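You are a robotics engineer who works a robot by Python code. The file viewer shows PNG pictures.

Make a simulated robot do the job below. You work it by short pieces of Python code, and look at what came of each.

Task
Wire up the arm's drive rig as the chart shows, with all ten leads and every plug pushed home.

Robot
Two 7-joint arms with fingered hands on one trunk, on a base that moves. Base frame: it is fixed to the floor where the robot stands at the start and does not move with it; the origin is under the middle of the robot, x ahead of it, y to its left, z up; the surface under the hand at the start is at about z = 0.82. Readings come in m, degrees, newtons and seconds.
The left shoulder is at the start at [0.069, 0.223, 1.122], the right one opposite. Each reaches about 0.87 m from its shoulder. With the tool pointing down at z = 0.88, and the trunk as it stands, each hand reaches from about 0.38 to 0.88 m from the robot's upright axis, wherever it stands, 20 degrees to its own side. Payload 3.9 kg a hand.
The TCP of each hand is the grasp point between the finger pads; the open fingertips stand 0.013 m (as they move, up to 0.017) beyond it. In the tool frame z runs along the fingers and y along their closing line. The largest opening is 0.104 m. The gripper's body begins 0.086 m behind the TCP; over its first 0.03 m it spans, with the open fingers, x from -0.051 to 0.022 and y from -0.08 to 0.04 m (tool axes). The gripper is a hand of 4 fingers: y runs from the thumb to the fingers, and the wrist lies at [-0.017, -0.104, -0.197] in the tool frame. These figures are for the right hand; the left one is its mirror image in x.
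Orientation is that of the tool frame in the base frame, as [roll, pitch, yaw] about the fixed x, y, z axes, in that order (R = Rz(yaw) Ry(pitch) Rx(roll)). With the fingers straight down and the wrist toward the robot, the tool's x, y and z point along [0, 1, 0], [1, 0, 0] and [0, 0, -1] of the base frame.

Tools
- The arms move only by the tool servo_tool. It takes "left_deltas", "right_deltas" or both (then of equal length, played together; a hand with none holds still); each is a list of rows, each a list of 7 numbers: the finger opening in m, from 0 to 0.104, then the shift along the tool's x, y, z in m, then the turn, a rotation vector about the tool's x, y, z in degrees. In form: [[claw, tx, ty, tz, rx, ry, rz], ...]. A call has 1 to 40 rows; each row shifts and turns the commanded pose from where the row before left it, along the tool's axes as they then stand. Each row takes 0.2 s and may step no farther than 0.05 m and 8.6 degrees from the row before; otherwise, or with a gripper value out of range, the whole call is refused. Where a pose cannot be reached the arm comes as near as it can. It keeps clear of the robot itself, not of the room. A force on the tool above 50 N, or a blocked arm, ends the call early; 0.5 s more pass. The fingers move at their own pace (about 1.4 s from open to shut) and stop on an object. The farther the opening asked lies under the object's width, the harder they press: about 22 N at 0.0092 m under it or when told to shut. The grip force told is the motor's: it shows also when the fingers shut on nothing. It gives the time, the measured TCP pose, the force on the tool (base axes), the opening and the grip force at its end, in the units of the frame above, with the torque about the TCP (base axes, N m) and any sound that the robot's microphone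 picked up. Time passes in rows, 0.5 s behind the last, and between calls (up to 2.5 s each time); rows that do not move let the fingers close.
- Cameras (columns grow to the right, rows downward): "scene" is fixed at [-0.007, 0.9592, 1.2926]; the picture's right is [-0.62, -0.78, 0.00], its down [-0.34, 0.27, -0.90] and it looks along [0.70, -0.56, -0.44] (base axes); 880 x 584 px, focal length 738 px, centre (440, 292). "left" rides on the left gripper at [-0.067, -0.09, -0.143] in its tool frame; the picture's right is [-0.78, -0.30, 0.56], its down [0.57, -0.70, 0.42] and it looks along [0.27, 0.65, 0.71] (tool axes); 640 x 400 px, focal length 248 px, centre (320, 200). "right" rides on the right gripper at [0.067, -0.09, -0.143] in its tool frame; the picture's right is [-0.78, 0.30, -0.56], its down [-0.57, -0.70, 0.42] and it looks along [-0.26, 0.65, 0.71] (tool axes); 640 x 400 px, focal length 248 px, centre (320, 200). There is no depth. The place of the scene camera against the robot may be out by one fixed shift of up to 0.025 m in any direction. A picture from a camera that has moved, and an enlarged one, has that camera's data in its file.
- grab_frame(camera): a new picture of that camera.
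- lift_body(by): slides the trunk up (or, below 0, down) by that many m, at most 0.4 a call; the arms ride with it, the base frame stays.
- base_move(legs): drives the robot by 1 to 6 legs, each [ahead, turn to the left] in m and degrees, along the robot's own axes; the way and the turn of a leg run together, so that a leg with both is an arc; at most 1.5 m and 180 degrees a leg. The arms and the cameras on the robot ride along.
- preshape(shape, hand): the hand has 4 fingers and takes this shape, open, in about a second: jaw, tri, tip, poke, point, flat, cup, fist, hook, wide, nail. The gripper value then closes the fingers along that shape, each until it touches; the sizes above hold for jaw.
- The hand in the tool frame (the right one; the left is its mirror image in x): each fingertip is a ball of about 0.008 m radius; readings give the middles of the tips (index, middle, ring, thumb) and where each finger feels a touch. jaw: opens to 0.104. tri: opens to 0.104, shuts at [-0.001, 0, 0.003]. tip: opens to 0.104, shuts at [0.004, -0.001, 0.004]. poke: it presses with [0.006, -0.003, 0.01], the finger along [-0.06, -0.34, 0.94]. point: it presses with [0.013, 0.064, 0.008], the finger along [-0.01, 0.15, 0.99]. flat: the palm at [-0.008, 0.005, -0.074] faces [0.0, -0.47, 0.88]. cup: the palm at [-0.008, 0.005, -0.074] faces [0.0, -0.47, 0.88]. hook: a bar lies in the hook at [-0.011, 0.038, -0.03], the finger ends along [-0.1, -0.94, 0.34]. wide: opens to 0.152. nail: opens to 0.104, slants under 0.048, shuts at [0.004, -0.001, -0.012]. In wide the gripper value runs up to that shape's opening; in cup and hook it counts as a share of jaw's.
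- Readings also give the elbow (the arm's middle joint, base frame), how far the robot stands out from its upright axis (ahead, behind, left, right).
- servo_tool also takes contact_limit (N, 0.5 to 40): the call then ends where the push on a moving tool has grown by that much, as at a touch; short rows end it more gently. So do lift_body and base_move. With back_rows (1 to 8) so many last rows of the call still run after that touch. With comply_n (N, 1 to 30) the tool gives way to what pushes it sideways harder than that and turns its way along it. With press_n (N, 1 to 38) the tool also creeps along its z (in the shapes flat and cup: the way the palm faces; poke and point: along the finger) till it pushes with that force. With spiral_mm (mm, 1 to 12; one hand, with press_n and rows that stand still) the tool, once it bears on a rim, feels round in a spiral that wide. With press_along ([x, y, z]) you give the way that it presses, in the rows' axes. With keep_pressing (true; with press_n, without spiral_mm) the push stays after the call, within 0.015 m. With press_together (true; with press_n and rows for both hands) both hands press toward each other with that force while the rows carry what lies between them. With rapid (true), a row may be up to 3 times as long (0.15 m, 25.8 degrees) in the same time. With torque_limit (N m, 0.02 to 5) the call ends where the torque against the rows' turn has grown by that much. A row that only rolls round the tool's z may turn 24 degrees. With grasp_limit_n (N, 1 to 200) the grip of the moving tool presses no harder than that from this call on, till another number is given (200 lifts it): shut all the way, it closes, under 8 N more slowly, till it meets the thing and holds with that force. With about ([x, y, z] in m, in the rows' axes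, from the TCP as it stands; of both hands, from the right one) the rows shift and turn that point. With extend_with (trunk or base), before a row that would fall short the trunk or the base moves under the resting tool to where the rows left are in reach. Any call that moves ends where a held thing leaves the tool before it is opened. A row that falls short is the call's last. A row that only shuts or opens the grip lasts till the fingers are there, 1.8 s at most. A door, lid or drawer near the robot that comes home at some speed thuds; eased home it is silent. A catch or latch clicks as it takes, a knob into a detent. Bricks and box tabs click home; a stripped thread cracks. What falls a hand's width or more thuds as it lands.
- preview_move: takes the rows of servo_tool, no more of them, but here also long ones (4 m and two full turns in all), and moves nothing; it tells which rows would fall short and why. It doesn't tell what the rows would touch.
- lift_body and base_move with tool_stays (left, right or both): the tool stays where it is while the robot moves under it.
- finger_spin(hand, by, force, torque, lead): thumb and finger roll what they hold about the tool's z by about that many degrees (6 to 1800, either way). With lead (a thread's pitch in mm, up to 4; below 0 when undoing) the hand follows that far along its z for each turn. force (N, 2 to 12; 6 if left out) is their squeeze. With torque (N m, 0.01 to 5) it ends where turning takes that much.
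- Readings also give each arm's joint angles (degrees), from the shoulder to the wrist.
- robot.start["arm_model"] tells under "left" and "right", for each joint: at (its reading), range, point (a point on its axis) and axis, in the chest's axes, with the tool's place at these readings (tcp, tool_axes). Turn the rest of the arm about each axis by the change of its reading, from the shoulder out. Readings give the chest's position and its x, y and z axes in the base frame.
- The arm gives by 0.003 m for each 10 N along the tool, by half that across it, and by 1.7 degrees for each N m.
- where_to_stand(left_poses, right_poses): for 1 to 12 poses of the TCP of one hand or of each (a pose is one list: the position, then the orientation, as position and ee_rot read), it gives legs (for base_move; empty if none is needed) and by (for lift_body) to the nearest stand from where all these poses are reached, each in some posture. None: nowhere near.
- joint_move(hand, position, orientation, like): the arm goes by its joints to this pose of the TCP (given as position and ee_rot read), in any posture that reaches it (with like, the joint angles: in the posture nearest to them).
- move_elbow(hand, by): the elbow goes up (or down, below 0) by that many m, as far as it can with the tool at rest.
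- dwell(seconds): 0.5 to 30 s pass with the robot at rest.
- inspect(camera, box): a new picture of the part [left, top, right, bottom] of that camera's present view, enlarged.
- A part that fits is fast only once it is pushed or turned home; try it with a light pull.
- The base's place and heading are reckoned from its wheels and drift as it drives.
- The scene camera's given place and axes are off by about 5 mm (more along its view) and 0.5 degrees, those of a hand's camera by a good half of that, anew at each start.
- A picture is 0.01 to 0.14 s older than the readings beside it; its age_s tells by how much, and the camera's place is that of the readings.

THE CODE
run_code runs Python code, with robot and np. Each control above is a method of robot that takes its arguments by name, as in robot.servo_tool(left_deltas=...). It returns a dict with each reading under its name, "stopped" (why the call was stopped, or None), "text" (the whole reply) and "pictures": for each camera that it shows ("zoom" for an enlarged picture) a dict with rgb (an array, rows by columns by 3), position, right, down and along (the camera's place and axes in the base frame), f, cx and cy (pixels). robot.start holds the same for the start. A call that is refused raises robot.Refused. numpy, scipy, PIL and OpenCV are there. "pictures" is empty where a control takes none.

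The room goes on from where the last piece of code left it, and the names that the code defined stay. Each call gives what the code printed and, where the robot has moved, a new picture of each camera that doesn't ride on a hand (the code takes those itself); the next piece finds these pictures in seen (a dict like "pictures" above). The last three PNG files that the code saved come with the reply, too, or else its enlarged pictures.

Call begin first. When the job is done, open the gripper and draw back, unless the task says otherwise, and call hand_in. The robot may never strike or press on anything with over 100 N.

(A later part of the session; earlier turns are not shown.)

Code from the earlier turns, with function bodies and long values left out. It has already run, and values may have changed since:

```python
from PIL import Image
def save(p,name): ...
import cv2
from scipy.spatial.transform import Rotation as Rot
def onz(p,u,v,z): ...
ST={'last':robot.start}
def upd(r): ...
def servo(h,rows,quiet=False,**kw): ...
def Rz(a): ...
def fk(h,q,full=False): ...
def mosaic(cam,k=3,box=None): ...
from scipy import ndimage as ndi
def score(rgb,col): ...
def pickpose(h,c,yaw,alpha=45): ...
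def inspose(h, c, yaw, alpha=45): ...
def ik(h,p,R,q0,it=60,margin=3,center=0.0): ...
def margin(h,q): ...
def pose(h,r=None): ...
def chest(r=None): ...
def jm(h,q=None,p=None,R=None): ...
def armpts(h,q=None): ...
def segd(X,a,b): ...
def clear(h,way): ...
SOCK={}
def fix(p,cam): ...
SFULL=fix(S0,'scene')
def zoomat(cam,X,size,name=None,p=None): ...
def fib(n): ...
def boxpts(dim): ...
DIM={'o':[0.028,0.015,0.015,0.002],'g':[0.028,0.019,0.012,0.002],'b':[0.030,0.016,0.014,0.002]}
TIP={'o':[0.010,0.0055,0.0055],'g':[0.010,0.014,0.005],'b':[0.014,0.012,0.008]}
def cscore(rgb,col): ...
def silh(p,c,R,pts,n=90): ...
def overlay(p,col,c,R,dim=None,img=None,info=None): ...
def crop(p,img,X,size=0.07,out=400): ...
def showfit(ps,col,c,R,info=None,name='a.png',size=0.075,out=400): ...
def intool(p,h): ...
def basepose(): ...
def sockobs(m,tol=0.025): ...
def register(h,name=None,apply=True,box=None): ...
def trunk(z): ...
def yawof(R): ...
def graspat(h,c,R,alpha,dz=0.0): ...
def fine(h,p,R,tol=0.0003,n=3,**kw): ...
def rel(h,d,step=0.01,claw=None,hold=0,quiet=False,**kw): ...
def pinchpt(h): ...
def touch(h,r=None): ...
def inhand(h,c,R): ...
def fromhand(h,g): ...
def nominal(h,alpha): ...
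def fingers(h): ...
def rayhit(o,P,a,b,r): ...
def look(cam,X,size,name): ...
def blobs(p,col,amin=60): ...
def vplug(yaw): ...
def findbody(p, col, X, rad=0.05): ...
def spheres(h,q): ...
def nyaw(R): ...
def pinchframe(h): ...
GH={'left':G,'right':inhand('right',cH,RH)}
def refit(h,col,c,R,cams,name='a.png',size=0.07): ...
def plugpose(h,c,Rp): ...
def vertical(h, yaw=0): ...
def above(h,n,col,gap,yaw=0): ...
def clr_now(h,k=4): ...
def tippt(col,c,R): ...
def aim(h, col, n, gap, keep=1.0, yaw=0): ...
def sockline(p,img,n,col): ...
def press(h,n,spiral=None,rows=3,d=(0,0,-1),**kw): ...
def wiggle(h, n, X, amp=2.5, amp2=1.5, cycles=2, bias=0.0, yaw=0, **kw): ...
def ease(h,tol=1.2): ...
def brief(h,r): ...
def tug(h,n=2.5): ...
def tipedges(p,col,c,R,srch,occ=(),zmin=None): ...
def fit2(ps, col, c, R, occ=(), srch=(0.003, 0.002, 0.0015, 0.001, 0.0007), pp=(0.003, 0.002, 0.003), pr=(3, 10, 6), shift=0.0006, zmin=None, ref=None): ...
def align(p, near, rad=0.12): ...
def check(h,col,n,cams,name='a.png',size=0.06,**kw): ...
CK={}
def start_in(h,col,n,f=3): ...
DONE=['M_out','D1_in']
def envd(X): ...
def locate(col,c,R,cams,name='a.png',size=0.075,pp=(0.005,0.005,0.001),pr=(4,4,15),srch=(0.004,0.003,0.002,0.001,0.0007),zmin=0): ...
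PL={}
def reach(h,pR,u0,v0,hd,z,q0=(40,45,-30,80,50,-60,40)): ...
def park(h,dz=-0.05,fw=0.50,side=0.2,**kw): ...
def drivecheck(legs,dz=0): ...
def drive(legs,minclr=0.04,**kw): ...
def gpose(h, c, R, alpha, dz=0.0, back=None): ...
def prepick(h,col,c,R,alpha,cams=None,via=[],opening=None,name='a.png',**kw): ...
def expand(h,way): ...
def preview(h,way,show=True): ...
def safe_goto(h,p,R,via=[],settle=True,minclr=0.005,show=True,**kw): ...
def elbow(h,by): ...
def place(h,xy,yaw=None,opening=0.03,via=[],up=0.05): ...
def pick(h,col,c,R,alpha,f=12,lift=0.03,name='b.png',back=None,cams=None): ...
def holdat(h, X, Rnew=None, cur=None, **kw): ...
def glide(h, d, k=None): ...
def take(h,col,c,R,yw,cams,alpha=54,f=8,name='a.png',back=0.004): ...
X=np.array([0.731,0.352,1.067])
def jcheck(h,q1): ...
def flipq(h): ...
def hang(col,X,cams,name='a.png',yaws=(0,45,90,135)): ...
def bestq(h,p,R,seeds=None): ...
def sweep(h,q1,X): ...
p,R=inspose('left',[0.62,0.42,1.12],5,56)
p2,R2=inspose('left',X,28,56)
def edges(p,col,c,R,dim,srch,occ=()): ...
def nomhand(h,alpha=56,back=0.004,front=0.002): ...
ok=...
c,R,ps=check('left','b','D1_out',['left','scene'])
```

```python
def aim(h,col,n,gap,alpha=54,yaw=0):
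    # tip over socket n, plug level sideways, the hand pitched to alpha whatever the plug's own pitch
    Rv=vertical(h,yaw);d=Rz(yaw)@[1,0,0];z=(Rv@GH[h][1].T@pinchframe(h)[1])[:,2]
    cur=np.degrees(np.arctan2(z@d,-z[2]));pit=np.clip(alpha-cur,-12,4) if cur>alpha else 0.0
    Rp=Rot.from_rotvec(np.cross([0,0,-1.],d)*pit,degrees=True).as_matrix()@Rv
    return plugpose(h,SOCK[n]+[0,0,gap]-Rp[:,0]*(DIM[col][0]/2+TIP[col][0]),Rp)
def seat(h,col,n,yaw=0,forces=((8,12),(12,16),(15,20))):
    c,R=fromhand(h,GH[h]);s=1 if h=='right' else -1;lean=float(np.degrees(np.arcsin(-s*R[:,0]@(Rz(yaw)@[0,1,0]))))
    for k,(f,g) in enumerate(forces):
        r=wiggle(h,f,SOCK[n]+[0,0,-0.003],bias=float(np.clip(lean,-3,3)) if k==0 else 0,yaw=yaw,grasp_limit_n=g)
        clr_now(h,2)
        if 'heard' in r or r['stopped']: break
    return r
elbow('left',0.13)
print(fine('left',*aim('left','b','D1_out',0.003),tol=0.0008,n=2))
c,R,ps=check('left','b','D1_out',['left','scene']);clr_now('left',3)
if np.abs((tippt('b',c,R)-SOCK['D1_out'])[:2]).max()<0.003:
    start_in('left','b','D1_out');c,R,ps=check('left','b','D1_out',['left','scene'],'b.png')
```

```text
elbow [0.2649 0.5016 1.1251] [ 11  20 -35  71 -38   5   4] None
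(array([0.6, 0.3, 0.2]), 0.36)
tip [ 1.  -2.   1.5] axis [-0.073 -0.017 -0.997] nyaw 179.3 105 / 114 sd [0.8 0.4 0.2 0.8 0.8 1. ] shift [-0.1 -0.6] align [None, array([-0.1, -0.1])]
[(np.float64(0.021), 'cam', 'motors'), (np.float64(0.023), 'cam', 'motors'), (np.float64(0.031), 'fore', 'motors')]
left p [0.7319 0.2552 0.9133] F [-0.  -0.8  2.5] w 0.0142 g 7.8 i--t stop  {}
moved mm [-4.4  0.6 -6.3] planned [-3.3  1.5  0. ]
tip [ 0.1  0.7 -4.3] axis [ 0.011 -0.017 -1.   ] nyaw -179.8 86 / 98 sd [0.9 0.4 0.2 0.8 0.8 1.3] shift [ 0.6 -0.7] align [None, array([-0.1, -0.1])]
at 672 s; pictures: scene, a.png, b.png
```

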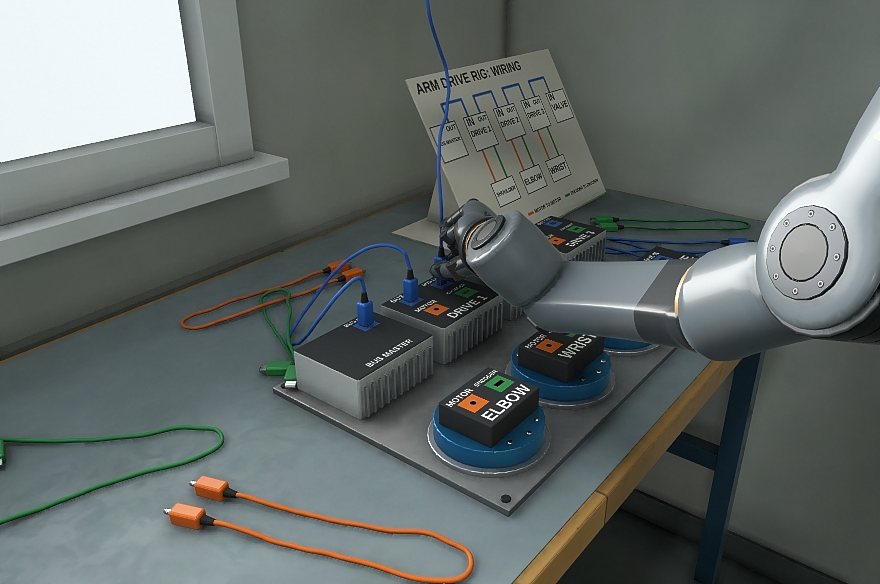

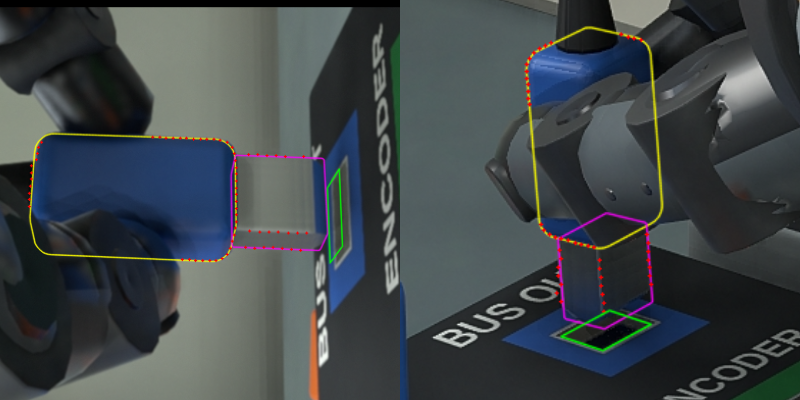

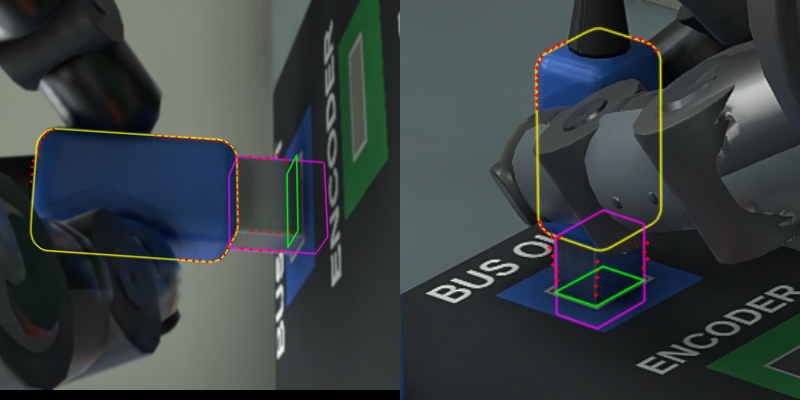

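```python
r=seat('left','b','D1_out');print(r['left_torque'])
a=look('scene',SOCK['D1_out']+[0,0,0.018],147,None);b=look('left',SOCK['D1_out']+[0,0,0.018],107,None)
Image.fromarray(np.hstack([crop(p,p['rgb'],SOCK['D1_out']+[0,0,0.016],0.06,400) for p in (b,a)])).save('a.png')
```

```text
left p [0.7309 0.2521 0.9037] F [-1.  -0.9  7.4] w 0.0133 g 11.6 i--t stop  {}
moved mm [-1.1 -3.1 -9.6] tips [-0.0079, 0.0114, 0.0042] [0.0026, -0.0119, 0.001] t 676.7
[(np.float64(0.004), 'cam', 'motors'), (np.float64(0.007), 'cam', 'motors')]
left p [0.732  0.2543 0.8989] F [ 0.1  1.1 11.9] w 0.0127 g 15.9 i--t stop  {'heard': 'snap'}
moved mm [ 1.1  2.2 -4.8] tips [-0.0079, 0.0114, 0.0042] [0.003, -0.0113, 0.0013] t 681.5
[(np.float64(-0.001), 'cam', 'motors'), (np.float64(0.002), 'cam', 'motors')]
[0.01, 0.01, 0.01]
at 682 s; pictures: scene, a.png
```

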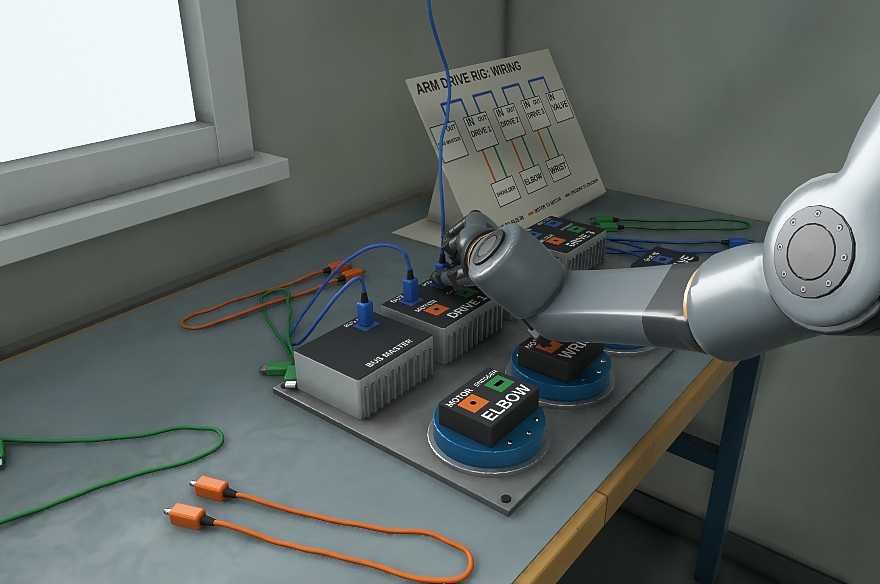

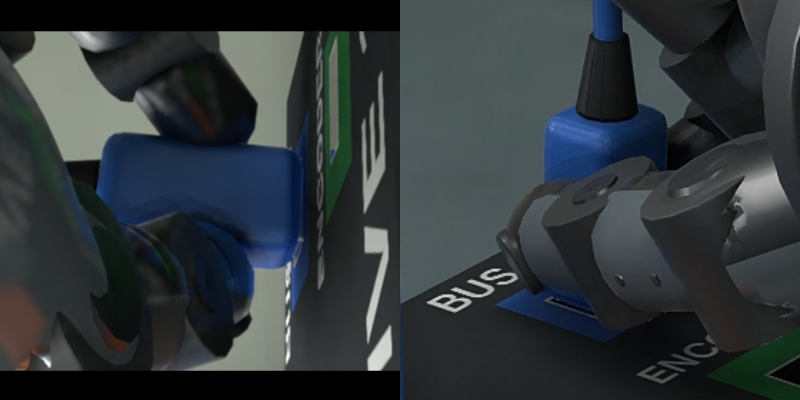

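```python
def release(h,n,yaw=0,opening=0.026):
    ease(h);servo(h,[[opening,0,0,0,0,0,0]]*2,quiet=True);d=Rz(yaw)@[1,0,0]
    rel(h,-d*0.02+[0,0,0.025],step=0.008,quiet=True);r=rel(h,-d*0.04+[0,0,0.05],step=0.015)
    if n not in DONE: DONE.append(n)
release('left','D1_out')
safe_goto('left',*inspose('left',[0.62,0.46,1.16],-10,35))
way=[inspose('right',[0.85,0.17,1.12],5,54),inspose('right',[0.84,0.17,1.0],0,54)]
ok=safe_goto('right',*inspose('right',[0.745,0.173,0.97],0,54),via=way,step=0.015)
c,R,ps=check('right','b','D2_in',['right','scene'],pr=(4,12,8));clr_now('right')
```

```text
eased F [ 0.7 -0.5  1.1] [0.7322 0.2555 0.9013]
left p [0.6727 0.2552 0.9762] F [-0.1  0.6 -0.8] w 0.0256 g 0.1  stop  {}
left err 1.6 0.5 q [ 14 107 -45 118  -2  22  38] F [ 0.2 -0.1 -0.1] w 0.0256 clr 0.1 fore motors now 0.301 thumb
right err 2.1 0.3 q [ 22  20 -47  80  15 -10 -39] F [ 0.  -0.5  0. ] w 0.0098 clr 0.086 cam motors now 0.085 cam
tip [ 6.9 -3.2 56.5] axis [ 0.004 -0.122 -0.993] nyaw -178.4 107 / 119 sd [0.6 0.2 0.2 0.6 0.7 1.1] shift [ 0.1 -0.9] align [None, array([-0.1, -0.1])]
[(np.float64(0.085), 'cam', 'motors'), (np.float64(0.087), 'cam', 'motors'), (np.float64(0.095), 'thumb', 'drives'), (np.float64(0.111), 'mcp', 'plugs')]
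at 699 s; pictures: scene, a.png
```

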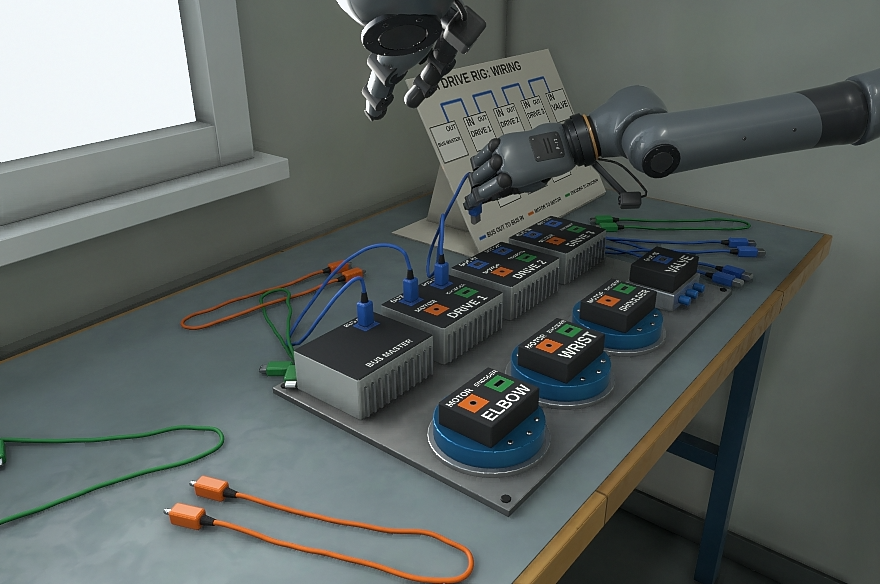

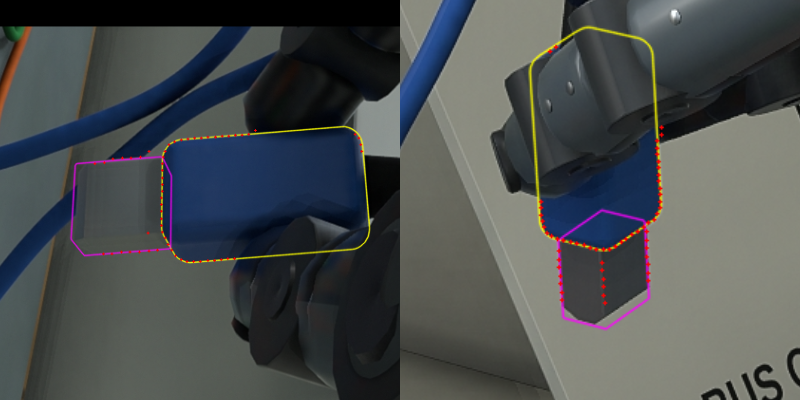

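```python
def insert(h,col,n,cams,yaw=0,alpha=54,name='a.png',forces=((8,15),(12,18),(15,20)),need=0.002):
    ims=[];fin=lambda:Image.fromarray(np.vstack([cv2.resize(i,None,fx=0.7,fy=0.7,interpolation=cv2.INTER_AREA) for i in ims])).save(name) if ims else None
    if not safe_goto(h,*aim(h,col,n,0.012,alpha,yaw),step=0.01,minclr=-0.006): return None
    check(h,col,n,cams,None)
    fine(h,*aim(h,col,n,0.003,alpha,yaw),tol=0.0008,n=2)
    c,R,ps=check(h,col,n,cams,None);ims.append(CK['img']);clr_now(h,2);i=CK['info']
    if np.abs((tippt(col,c,R)-SOCK[n])[:2]).max()>0.003 or i['n']<0.7*i['of']: fin();print('NOT ALIGNED');return None
    start_in(h,col,n);c,R,ps=check(h,col,n,cams,None);ims.append(CK['img'])
    if (tippt(col,c,R)-SOCK[n])[2]>-need: fin();print('NOT IN');return None
    r=seat(h,col,n,yaw,forces);X=SOCK[n]+[0,0,0.016]
    ims.append(np.hstack([crop(p,p['rgb'],X,0.06,400) for p in (zoomat(k,X,147 if k=='scene' else 110) for k in cams)]));fin()
    return r.get('heard')
hd=insert('right','b','D2_in',['right','scene']);print(hd)
```

```text
right err 1.4 0.4 q [ 20  16 -47  71  17   2 -40] F [ 0.  -0.3 -0.2] w 0.0098 clr 0.033 cam motors now 0.031 cam
tip [ 0.4 -0.7 12.4] axis [ 0.012  0.004 -1.   ] nyaw 179.9 98 / 112 sd [0.6 0.3 0.1 0.7 0.7 1.1] shift [ 0.  -0.1] align [array([ 0.2, -1.2]), array([ 0. , -0.1])]
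tip [ 1.5 -0.9  3.8] axis [ 0.016  0.014 -1.   ] nyaw -179.5 101 / 112 sd [0.6 0.2 0.2 0.5 0.8 1. ] shift [0.1 0.6] align [None, array([-0.1, -0.1])]
[(np.float64(0.024), 'cam', 'motors'), (np.float64(0.027), 'cam', 'motors')]
right p [0.7345 0.1746 0.9121] F [-0.2 -0.1  2.6] w 0.0098 g 8.7 i--t stop  {}
moved mm [-2.3  1.7 -8.6] planned [-1.   1.4  0. ]
tip [-0.8  1.1 -3.7] axis [ 0.018 -0.007 -1.   ] nyaw 179.7 85 / 93 sd [0.6 0.3 0.2 0.7 1.  1.2] shift [ 0.  -0.7] align [None, array([-0.1, -0. ])]
right p [0.7348 0.175  0.9071] F [-0.5  0.4  7.4] w 0.0088 g 15.1 i--t stop  {}
moved mm [ 0.3  0.4 -5. ] tips [0.0082, 0.0102, 0.0041] [-0.0024, -0.0125, 0.002] t 710.6
[(np.float64(0.009), 'cam', 'motors'), (np.float64(0.011), 'cam', 'motors')]
right p [0.7326 0.1748 0.8998] F [-1.9 -0.9 10.7] w 0.008 g 17.9 i--t stop  {'heard': 'snap'}
moved mm [-2.2 -0.2 -7.3] tips [0.0082, 0.0102, 0.0041] [-0.0062, -0.0122, 0.0012] t 715.4
[(np.float64(-0.0), 'cam', 'motors'), (np.float64(0.003), 'cam', 'motors')]
snap
at 715 s; pictures: scene, a.png
```

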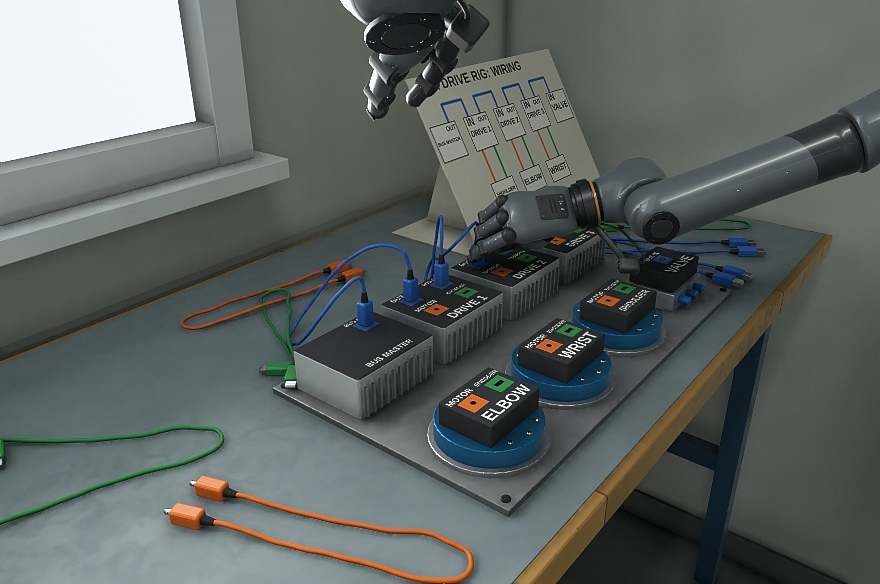

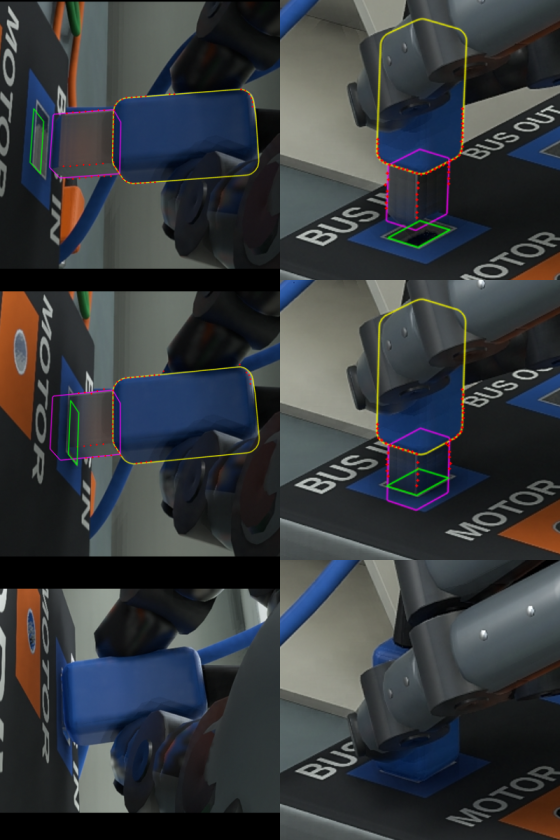

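```python
release('right','D2_in')
ok=safe_goto('right',*pickpose('right',[0.62,-0.17,1.05],90,88),via=[inspose('right',[0.66,0.05,1.08],0,40)])
print(armpts('right')[3:],basepose(),chest()[0])
mR=fix(mosaic('right',2,[0,0,640,400]),'right');Image.fromarray(mR['rgb'][100:,:900]).save('a.png')
look('scene',[0.62,-0.17,0.83],230,'b.png');
```

```text
eased F [-1.8  1.8  0.4] [0.7343 0.174  0.9014]
right p [0.6759 0.1732 0.9761] F [ 0.1  0.3 -0.4] w 0.0256 g 0.0  stop  {}
right err 1.1 0.2 q [  3  43 -11 113  22 -72  39] F [-0.3 -0.4  0. ] w 0.0256 clr 0.112 elbow wallR now 0.191 elbow
[[ 0.1754 -0.2093  1.1788]
 [ 0.2866 -0.1896  1.1802]
 [ 0.5149 -0.1656  1.25  ]
 [ 0.5467 -0.1738  1.2058]] [ 0.0918  0.211  -3.9331] [0.0913 0.2119 1.3936]
at 728 s; pictures: scene, a.png, b.png
```

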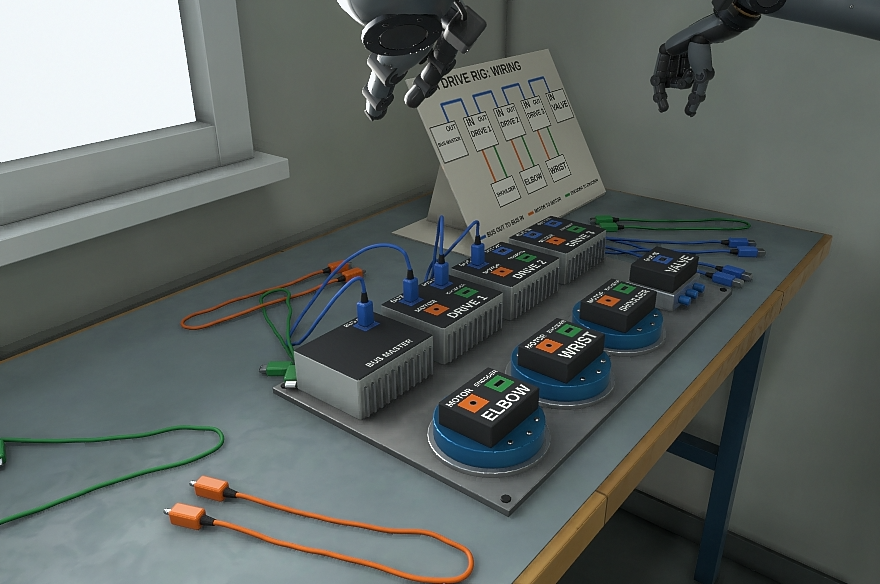

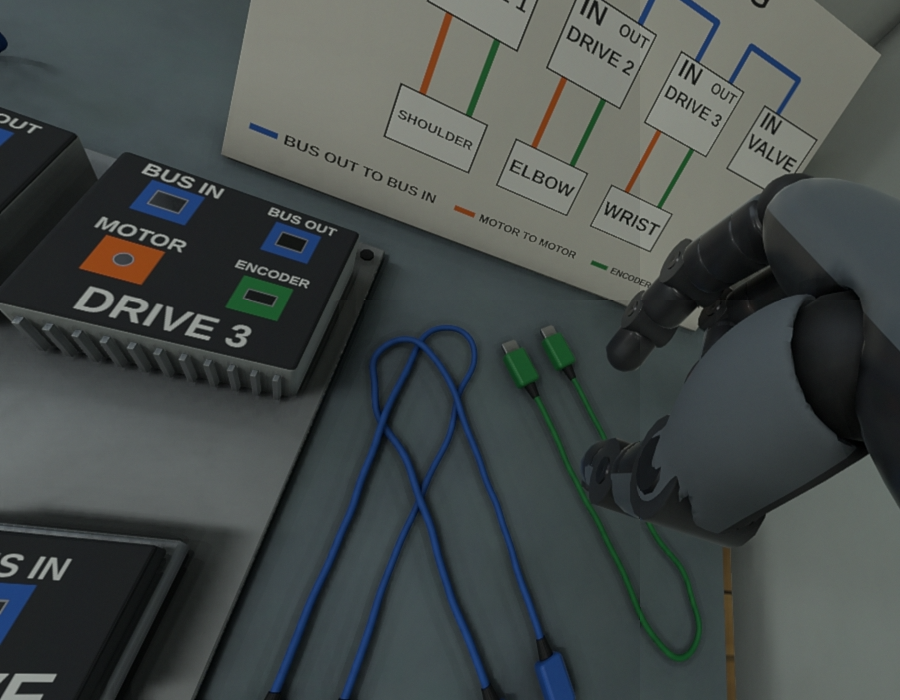

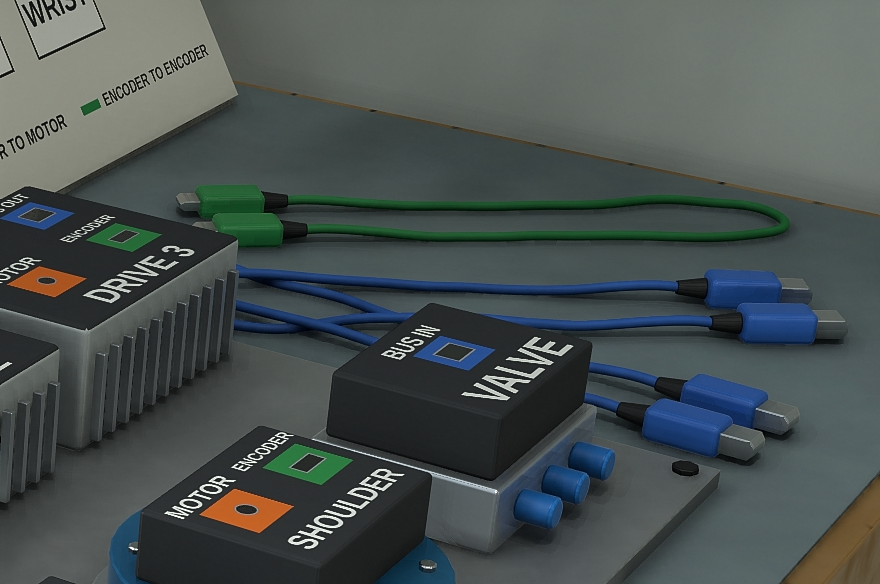

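```python
z=fix(mosaic('right',5,[160,200,288,330]),'right');save(z,'a.png')
for nm,a,b in [('b3far',(739,242),200),('b3near',(748,252),200),('b4r',(734,272),170),('b4l',(724,278),170)]:
    c=onz(SFULL,*a,0.8285);c,R,info=locate('b',c,b,['scene'],None,pp=(0.005,0.005,0.0004),pr=(2,2,15));PL[nm]=(c,R)
```

```text
plug [ 0.5208 -0.254   0.8284] yaw -146.9 pitch/roll [-0.3 -0.5] 57 / 75 sd [0.3 1.  0.4 0.9 1.  2.1]
plug [ 0.4969 -0.2251  0.8285] yaw -143.6 pitch/roll [-0.8  1.1] 71 / 79 sd [0.3 1.  0.4 0.9 1.1 2. ]
plug [ 0.4864 -0.1316  0.8284] yaw 173.9 pitch/roll [0.7 1.7] 58 / 68 sd [0.3 0.9 0.4 1.1 1.  2.3]
plug [ 0.4895 -0.1004  0.8284] yaw 175.7 pitch/roll [0.4 1.3] 67 / 75 sd [0.3 0.9 0.4 1.1 0.9 1.9]
at 728 s; pictures: a.png
```

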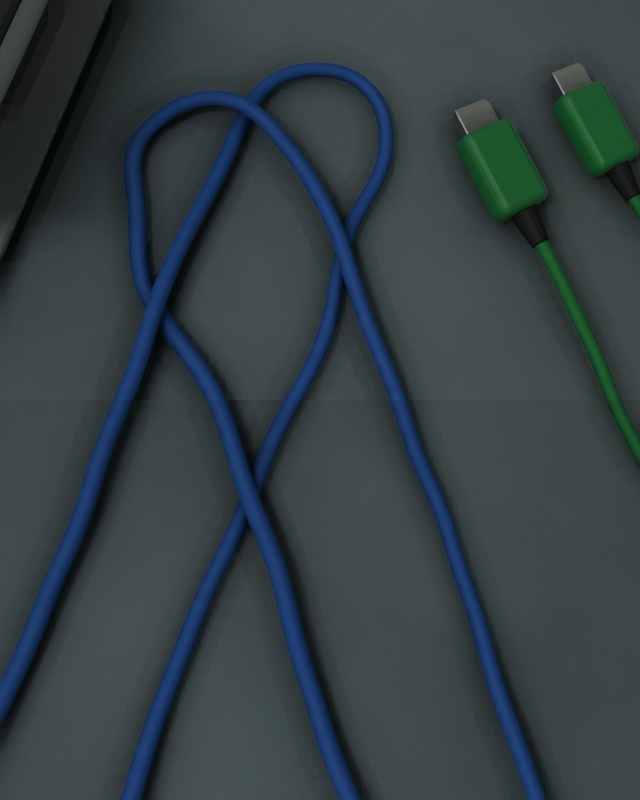

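```python
trunk(1.33)
c,R=PL['b3far']
p,Rt=gpose('right',c,R,-85,0.12)
res=prepick('right','b',c,R,-85,via=[(p+[0.02,0.03,0.0],Rt)],opening=0.024,minclr=0.02);clr_now('right');print(armpts('right')[3:])
```

```text
chest [0.0913 0.211  1.329 ] None
right err 2.2 0.3 q [-14  29  -6 107  -8 -79  84] F [-0.2 -0.4 -0.3] w 0.0242 clr 0.101 thumb table now 0.101 thumb
plug [ 0.5212 -0.2559  0.8283] yaw -148.6 pitch/roll [0.2 0.3] 101 / 101 sd [0.1 0.2 0.4 1.2 1.4 0.6]
[(np.float64(0.101), 'thumb', 'table'), (np.float64(0.121), 'palm', 'table'), (np.float64(0.127), 'rmcp', 'table'), (np.float64(0.14), 'mcp', 'table')]
[[ 0.0877 -0.1499  1.0782]
 [ 0.1969 -0.1542  1.0497]
 [ 0.4327 -0.1854  1.0812]
 [ 0.4453 -0.2153  1.0367]]
at 733 s; pictures: scene, a.png
```

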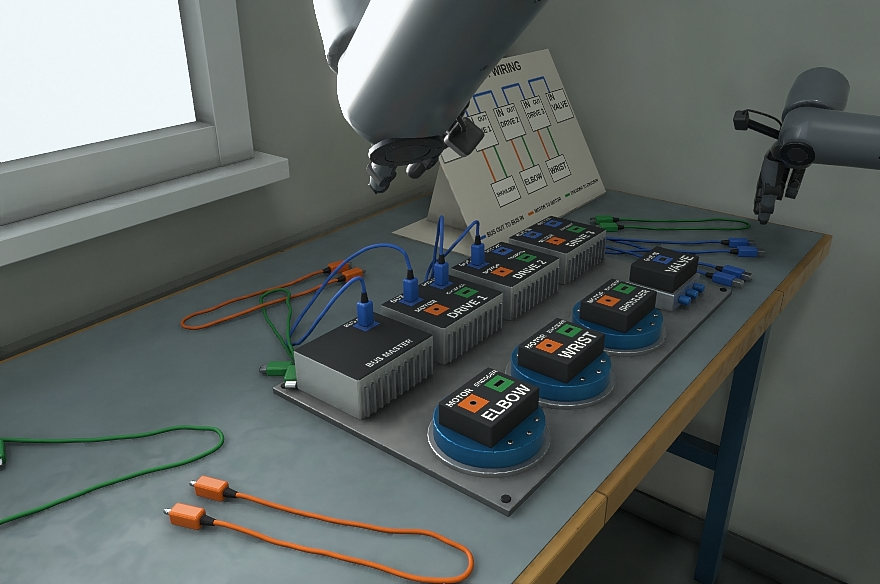

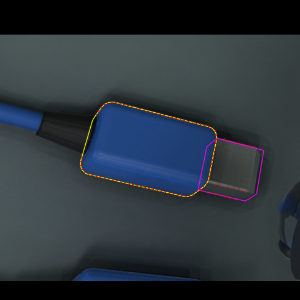

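```python
c,R,ps=pick('right','b',*res,-85,back=0.0,name=None)
p0,R0=pose('right')
ok=safe_goto('right',[0.63,-0.13,1.15],R0,via=[(np.array([0.57,-0.21,1.0]),R0)],step=0.02)
a=look('scene',[0.64,-0.15,0.88],230,None)
ok=ok and safe_goto('right',[0.62,-0.14,1.28],R0,step=0.015)
b=look('scene',[0.64,-0.15,0.88],230,None)
Image.fromarray(np.hstack([a['rgb'][:,140:800],b['rgb'][:,140:800]])).save('a.png')
look('right',[0.64,-0.15,0.84],200,'b.png');
```

```text
down True tips z 0.0081 0.0099 off [0.1 0.2 2.2] []
right p [ 0.5175 -0.2587  0.8336] F [ 0.1 -1.2  3.1] w 0.0104 g 11.9 i--t stop  {}
right p [ 0.5169 -0.2584  0.8631] F [-0.3  0.2  1. ] w 0.0094 g 12.7 i--t stop  {}
tip [ 0.519  -0.2564  0.8564] axis [-0.782 -0.624  0.008] nyaw -19.6 43 / 43 sd [0.2 0.7 1.2 1.9 2.8 1.1] shift [] align []
right err 2.5 0.3 q [  33   -2    3  103  -39 -116   57] F [-0.  -0.1 -0.1] w 0.0093 clr 0.114 thumb table now 0.19 elbow
right err 1.6 0.3 q [  59  -12   25   98  -63 -115   34] F [ 0.1 -0.1 -0.2] w 0.0099 clr 0.166 elbow motors now 0.241 elbow
at 750 s; pictures: scene, a.png, b.png
```

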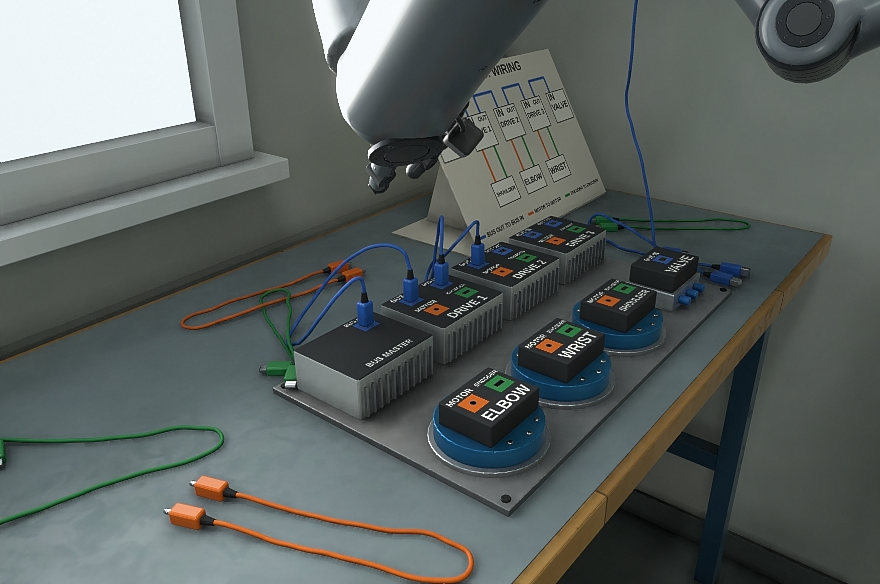

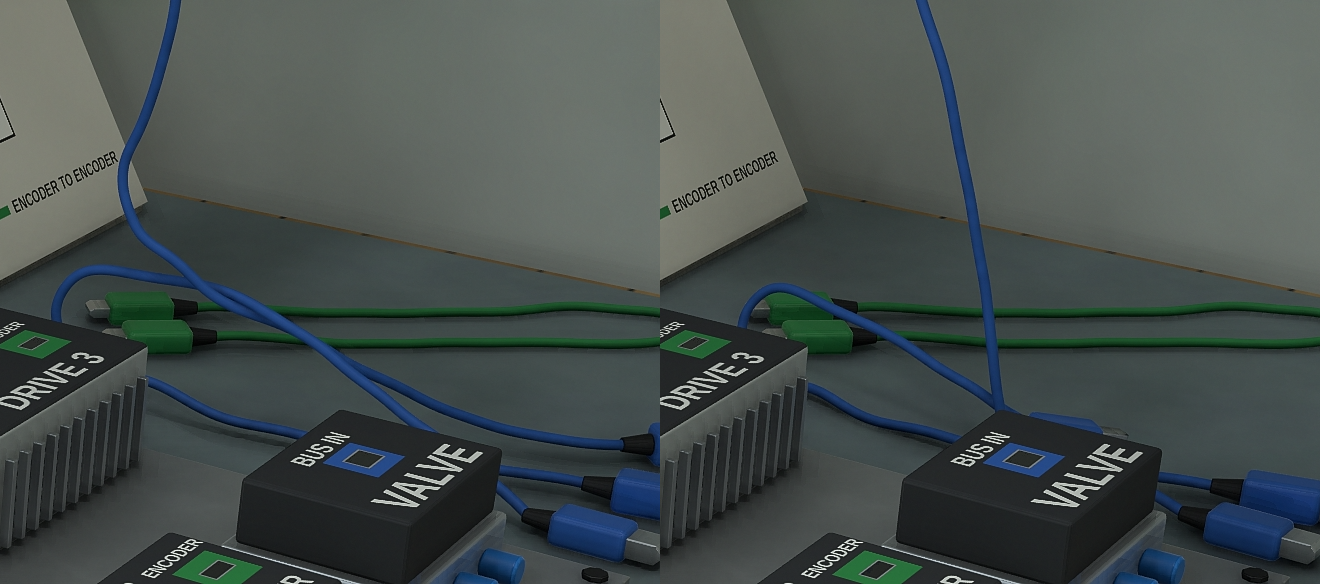

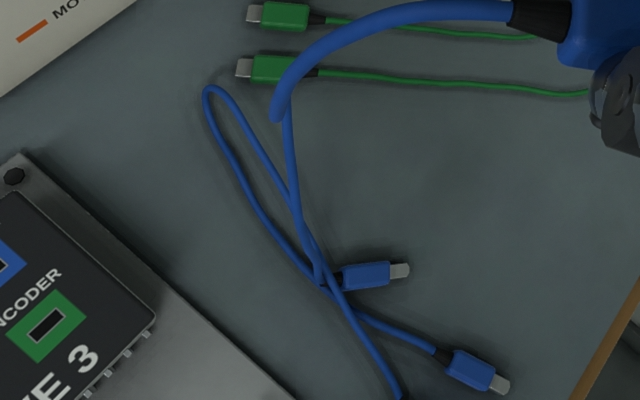

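```python
trunk(1.38);a=look('right',[0.63,-0.13,0.86],160,None)
trunk(1.44);b=look('right',[0.63,-0.13,0.88],160,None)
Image.fromarray(np.hstack([a['rgb'],b['rgb']])).save('a.png')
```

```text
chest [0.0903 0.212  1.3799] None
chest [0.0907 0.2115 1.4408] None
at 756 s; pictures: scene, a.png
```

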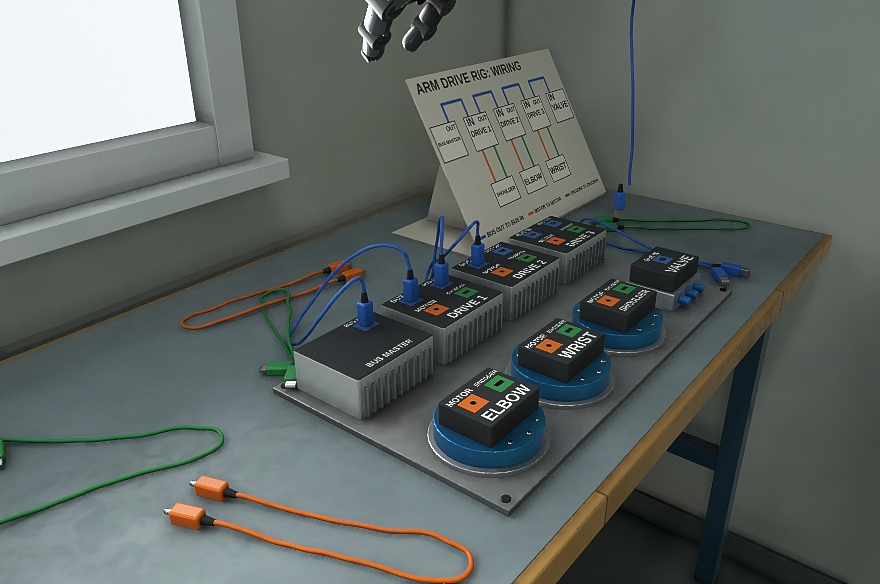

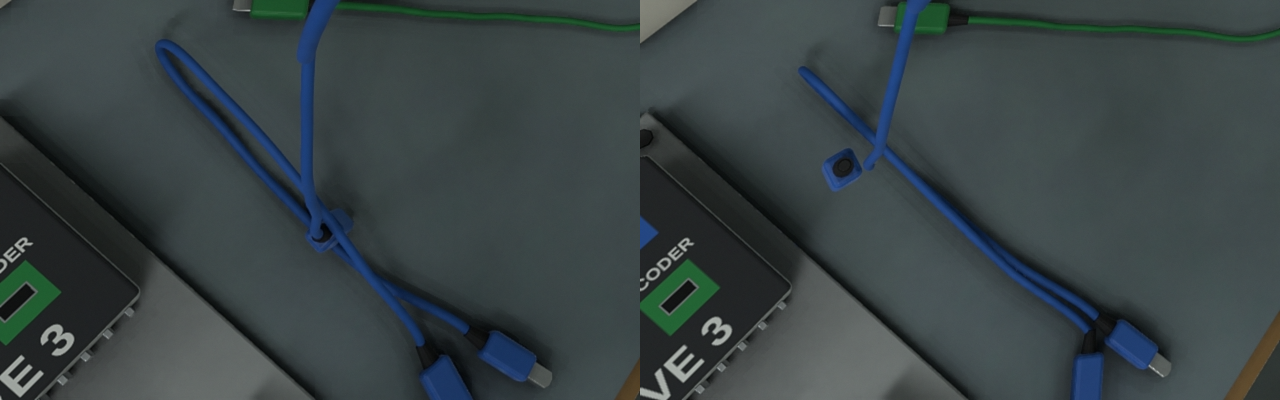

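```python
ok=safe_goto('right',*inspose('right',[0.68,0.16,1.51],20,50),via=[pickpose('right',[0.66,-0.05,1.47],70,60)],step=0.02)
trunk(1.42)
drive([[0,-10]])
p,R=pose('right');ok=ok and safe_goto('right',*inspose('right',[0.68,0.17,1.53],10,50),step=0.012)
X=np.array([0.69,0.17,1.04])
ok=ok and safe_goto('left',*inspose('left',X-Rz(-45)@[0.10,0,0]+[0,0,0.06],-45,56),claw=0.045)
upd(robot.dwell(seconds=6));register('left')
res=hang('b',X,['scene','left'])
```

```text
NOT REACHED: right hand would fall short: row 3, 4, 5, 6, 7, 8, 9, 10, 12 (row 3: the arm would meet the robot's body; short by 0.006 m and 2.0 degrees; another posture of the arm reaches the last pose; with extend_with the robot looks for a place from which the rows are in reach)
chest [0.0909 0.2125 1.4187] None
base [  0.0888   0.2105 -14.3331] None clr (np.float64(0.204), 'right mcp', 'wallR') []
register left 11 shift mm [-0.5 -0.5  2. ] yaw 0.02 max res 0.34
not found [None, None]
at 768 s; pictures: scene, a.png
```

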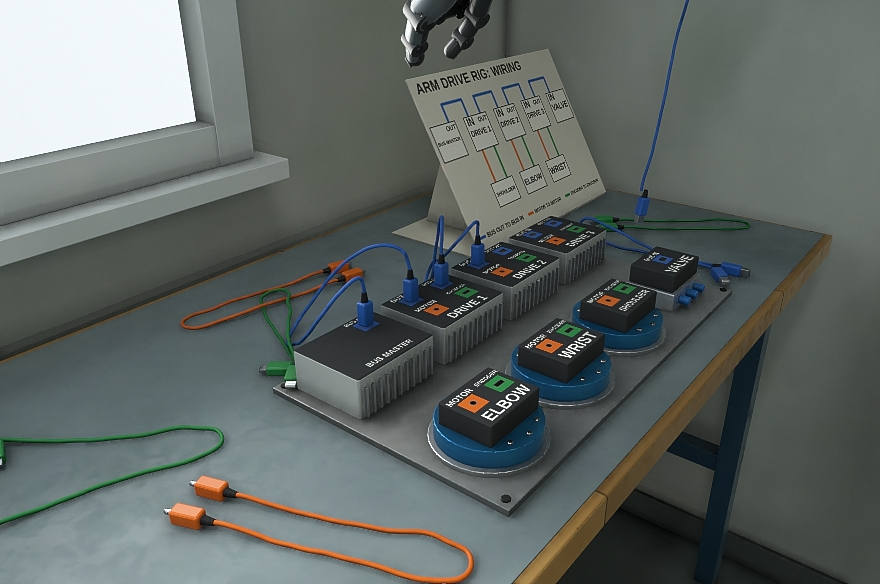

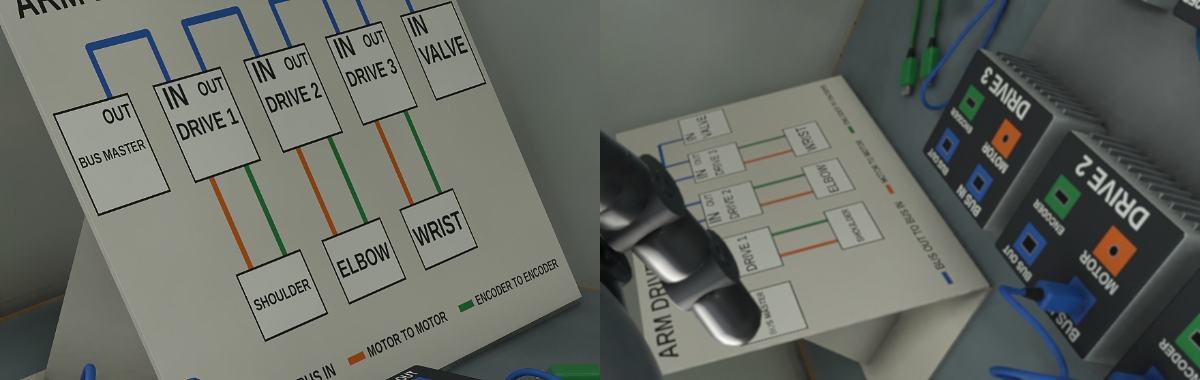

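```python
class Halt(Exception): pass
def go(h,p,R,**kw):
    r=safe_goto(h,p,R,**kw)
    if r is None: raise Halt('move not done')
    return r
def tryway(h,way):
    w=expand(h,way);t=preview(h,w,False)['text'].split('\n')[0];b,(q,e)=clear(h,w);print(t[:200],b[:3],q.round());return t.startswith('every')
p0,R0=pose('right');print(p0,ST['last']['right_joint angles'],armpts('right')[3])
tgt=inspose('right',[0.68,0.17,1.53],10,50)
for via in ([pickpose('right',p0,90,60)],[pickpose('right',p0+[0,0.02,0],100,80),inspose('right',p0+[0.02,0.12,0.08],0,30)],[pickpose('right',p0+[0,0.0,0],70,45),inspose('right',p0+[0.02,0.08,0.08],0,40)]):
    tryway('right',via+[tgt])
```

```text
[ 0.5492 -0.2263  1.3695] [58.9, -12.4, 24.9, 98.3, -62.9, -115.2, 34.4] [0.3726 0.0101 1.2847]
right hand would fall short: row 8, 9, 10, 11, 12, 13, 14 (row 8: the arm would meet the robot's body; short by 0.0 m and 6.0 degrees; another posture of the arm reaches the last pose; with extend_wit (np.float64(0.108), 'wrist', 'wallR') [ 161.  -22.  146.   79.  -54.  -88. -122.]
right hand would fall short: row 8, 9, 10, 11, 12, 13, 14, 15 (row 8: the arm would meet the robot's body; short by 0.001 m and 5.0 degrees; another posture of the arm reaches the last pose; with exte (np.float64(0.176), 'wrist', 'wallR') [ 161.  -22.  146.   79.  -54.  -88. -122.]
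right hand would fall short: row 4, 5, 6, 7, 8, 9, 10, 11, 12, 13, 14, 15, 16, 17, 18, 19, 20, 21, 22, 23, 24, 25, 26, 27, 28, 29, 30 (row 4: the arm would meet the robot's body; short by 0.0 m and 6. (np.float64(0.109), 'wrist', 'wallR') [ 161.  -22.  146.   79.  -54.  -88. -122.]
at 772 s; pictures: scene
```

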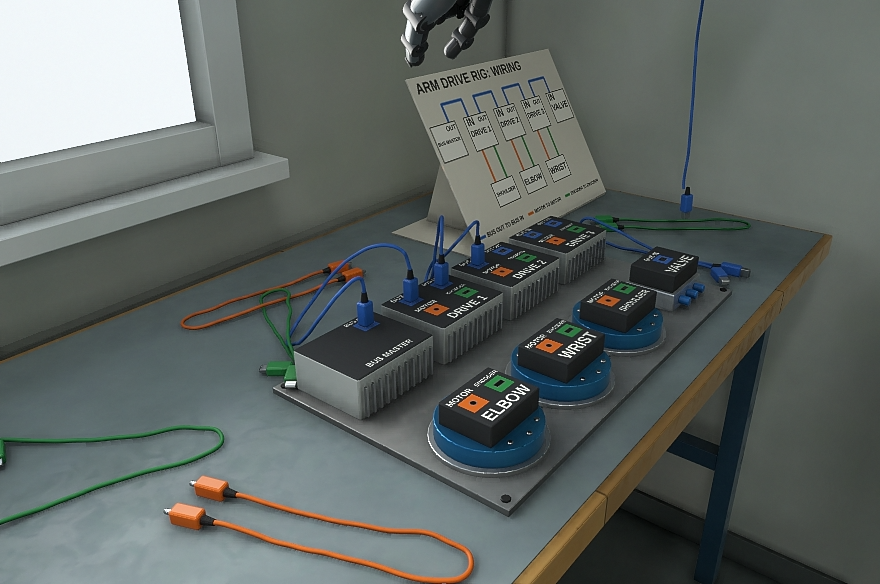

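```python
def jpath(h,q1):
    q0=np.array(ST['last'][h+'_joint angles']);c,C=chest()
    return np.array([C@fk(h,q0+(np.array(q1)-q0)*t)[0]+c for t in np.linspace(0,1,6)])
p,R=pickpose('right',[0.60,-0.12,1.43],70,45)
for q in bestq('right',p,R,seeds=[(50,40,-40,110,30,-80,90),(30,60,-20,110,50,-80,90),(70,70,-50,110,60,-80,120),(20,30,10,110,20,-90,80)]):
    print(q.round(),round(margin('right',q)),armpts('right',q)[3],jcheck('right',q));print(jpath('right',q).round(2).tolist())
```

```text
[ 38.  73.  -7. 121.  82. -76.  86.] 23 [ 0.1744 -0.3062  1.387 ] ((0.094, 'elbow', 'wallR'), np.float64(0.179))
[[0.55, -0.23, 1.37], [0.59, -0.29, 1.43], [0.63, -0.3, 1.49], [0.64, -0.26, 1.52], [0.64, -0.19, 1.49], [0.6, -0.12, 1.43]]
at 772 s; pictures: none, as the robot has not moved
```

```python
r=jm('right',[38,73,-7,121,82,-76,86],p,R)
if r['stopped']: raise Halt
go('right',*inspose('right',[0.68,0.15,1.53],10,50),step=0.012,via=[inspose('right',[0.64,-0.03,1.52],0,30)])
X=np.array([0.69,0.15,1.04])
go('left',*inspose('left',X-Rz(-45)@[0.11,0,0]+[0,0,0.06],-45,56),claw=0.045)
upd(robot.dwell(seconds=8))
res=hang('b',X,['scene','left'])
```

```text
Traceback (most recent call last):
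  File "code123", line 2, in <module>
    r=jm('right',[38,73,-7,121,82,-76,86],p,R)
  File "code22", line 19, in jm
    r=upd(robot.joint_move(hand=h,position=[float(x) for x in TF['R'].T@(p-TF['t'])],orientation=[float(x) for x in eul(TF['R'].T@R)],**kw))
          ~~~~~~~~~~~~~~~~^^^^^^^^^^^^^^^^^^^^^^^^^^^^^^^^^^^^^^^^^^^^^^^^^^^^^^^^^^^^^^^^^^^^^^^^^^^^^^^^^^^^^^^^^^^^^^^^^^^^^^^^^^^^^^^^^
Refused: it found no way there; nothing moved
at 774 s; pictures: scene
```

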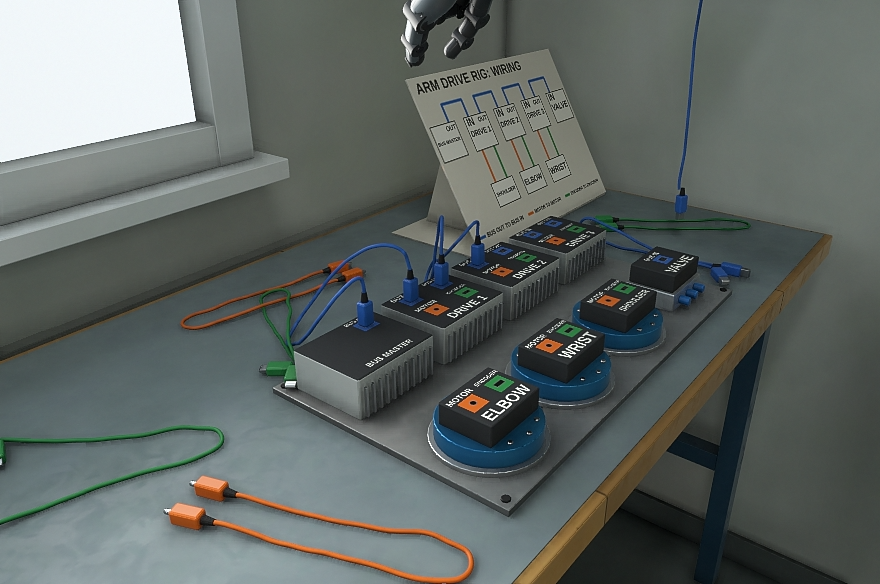

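```python
p0,R0=pose('right')
go('right',*pickpose('right',p0+[0.02,0.02,0.04],25,45))
q1=np.array([38,73,-7,121,82,-76,86.])
for t in (0.5,1.0):
    q0=np.array(ST['last']['right_joint angles']);q=q0+(q1-q0)*t;b=jcheck('right',q);P=jpath('right',q);print(q.round(),b,P[:,2].min())
    if b[0][0]<0.06 or P[:,2].min()<1.35: raise Halt
    r=jm('right',q)
    if r['stopped']: raise Halt
```

```text
right err 0.7 0.3 q [  54  -13   25  121  -32 -114   52] F [ 0.  -0.4 -0.2] w 0.0109 clr 0.197 mcp wallR now 0.198 mcp
[ 46.  30.   9. 121.  25. -95.  69.] ((0.178, 'rmcp', 'wallR'), np.float64(0.141)) 1.409776424542831
Traceback (most recent call last):
  File "code124", line 8, in <module>
    r=jm('right',q)
  File "code22", line 19, in jm
    r=upd(robot.joint_move(hand=h,position=[float(x) for x in TF['R'].T@(p-TF['t'])],orientation=[float(x) for x in eul(TF['R'].T@R)],**kw))
          ~~~~~~~~~~~~~~~~^^^^^^^^^^^^^^^^^^^^^^^^^^^^^^^^^^^^^^^^^^^^^^^^^^^^^^^^^^^^^^^^^^^^^^^^^^^^^^^^^^^^^^^^^^^^^^^^^^^^^^^^^^^^^^^^^
Refused: it found no way there; nothing moved
at 780 s; pictures: scene
```

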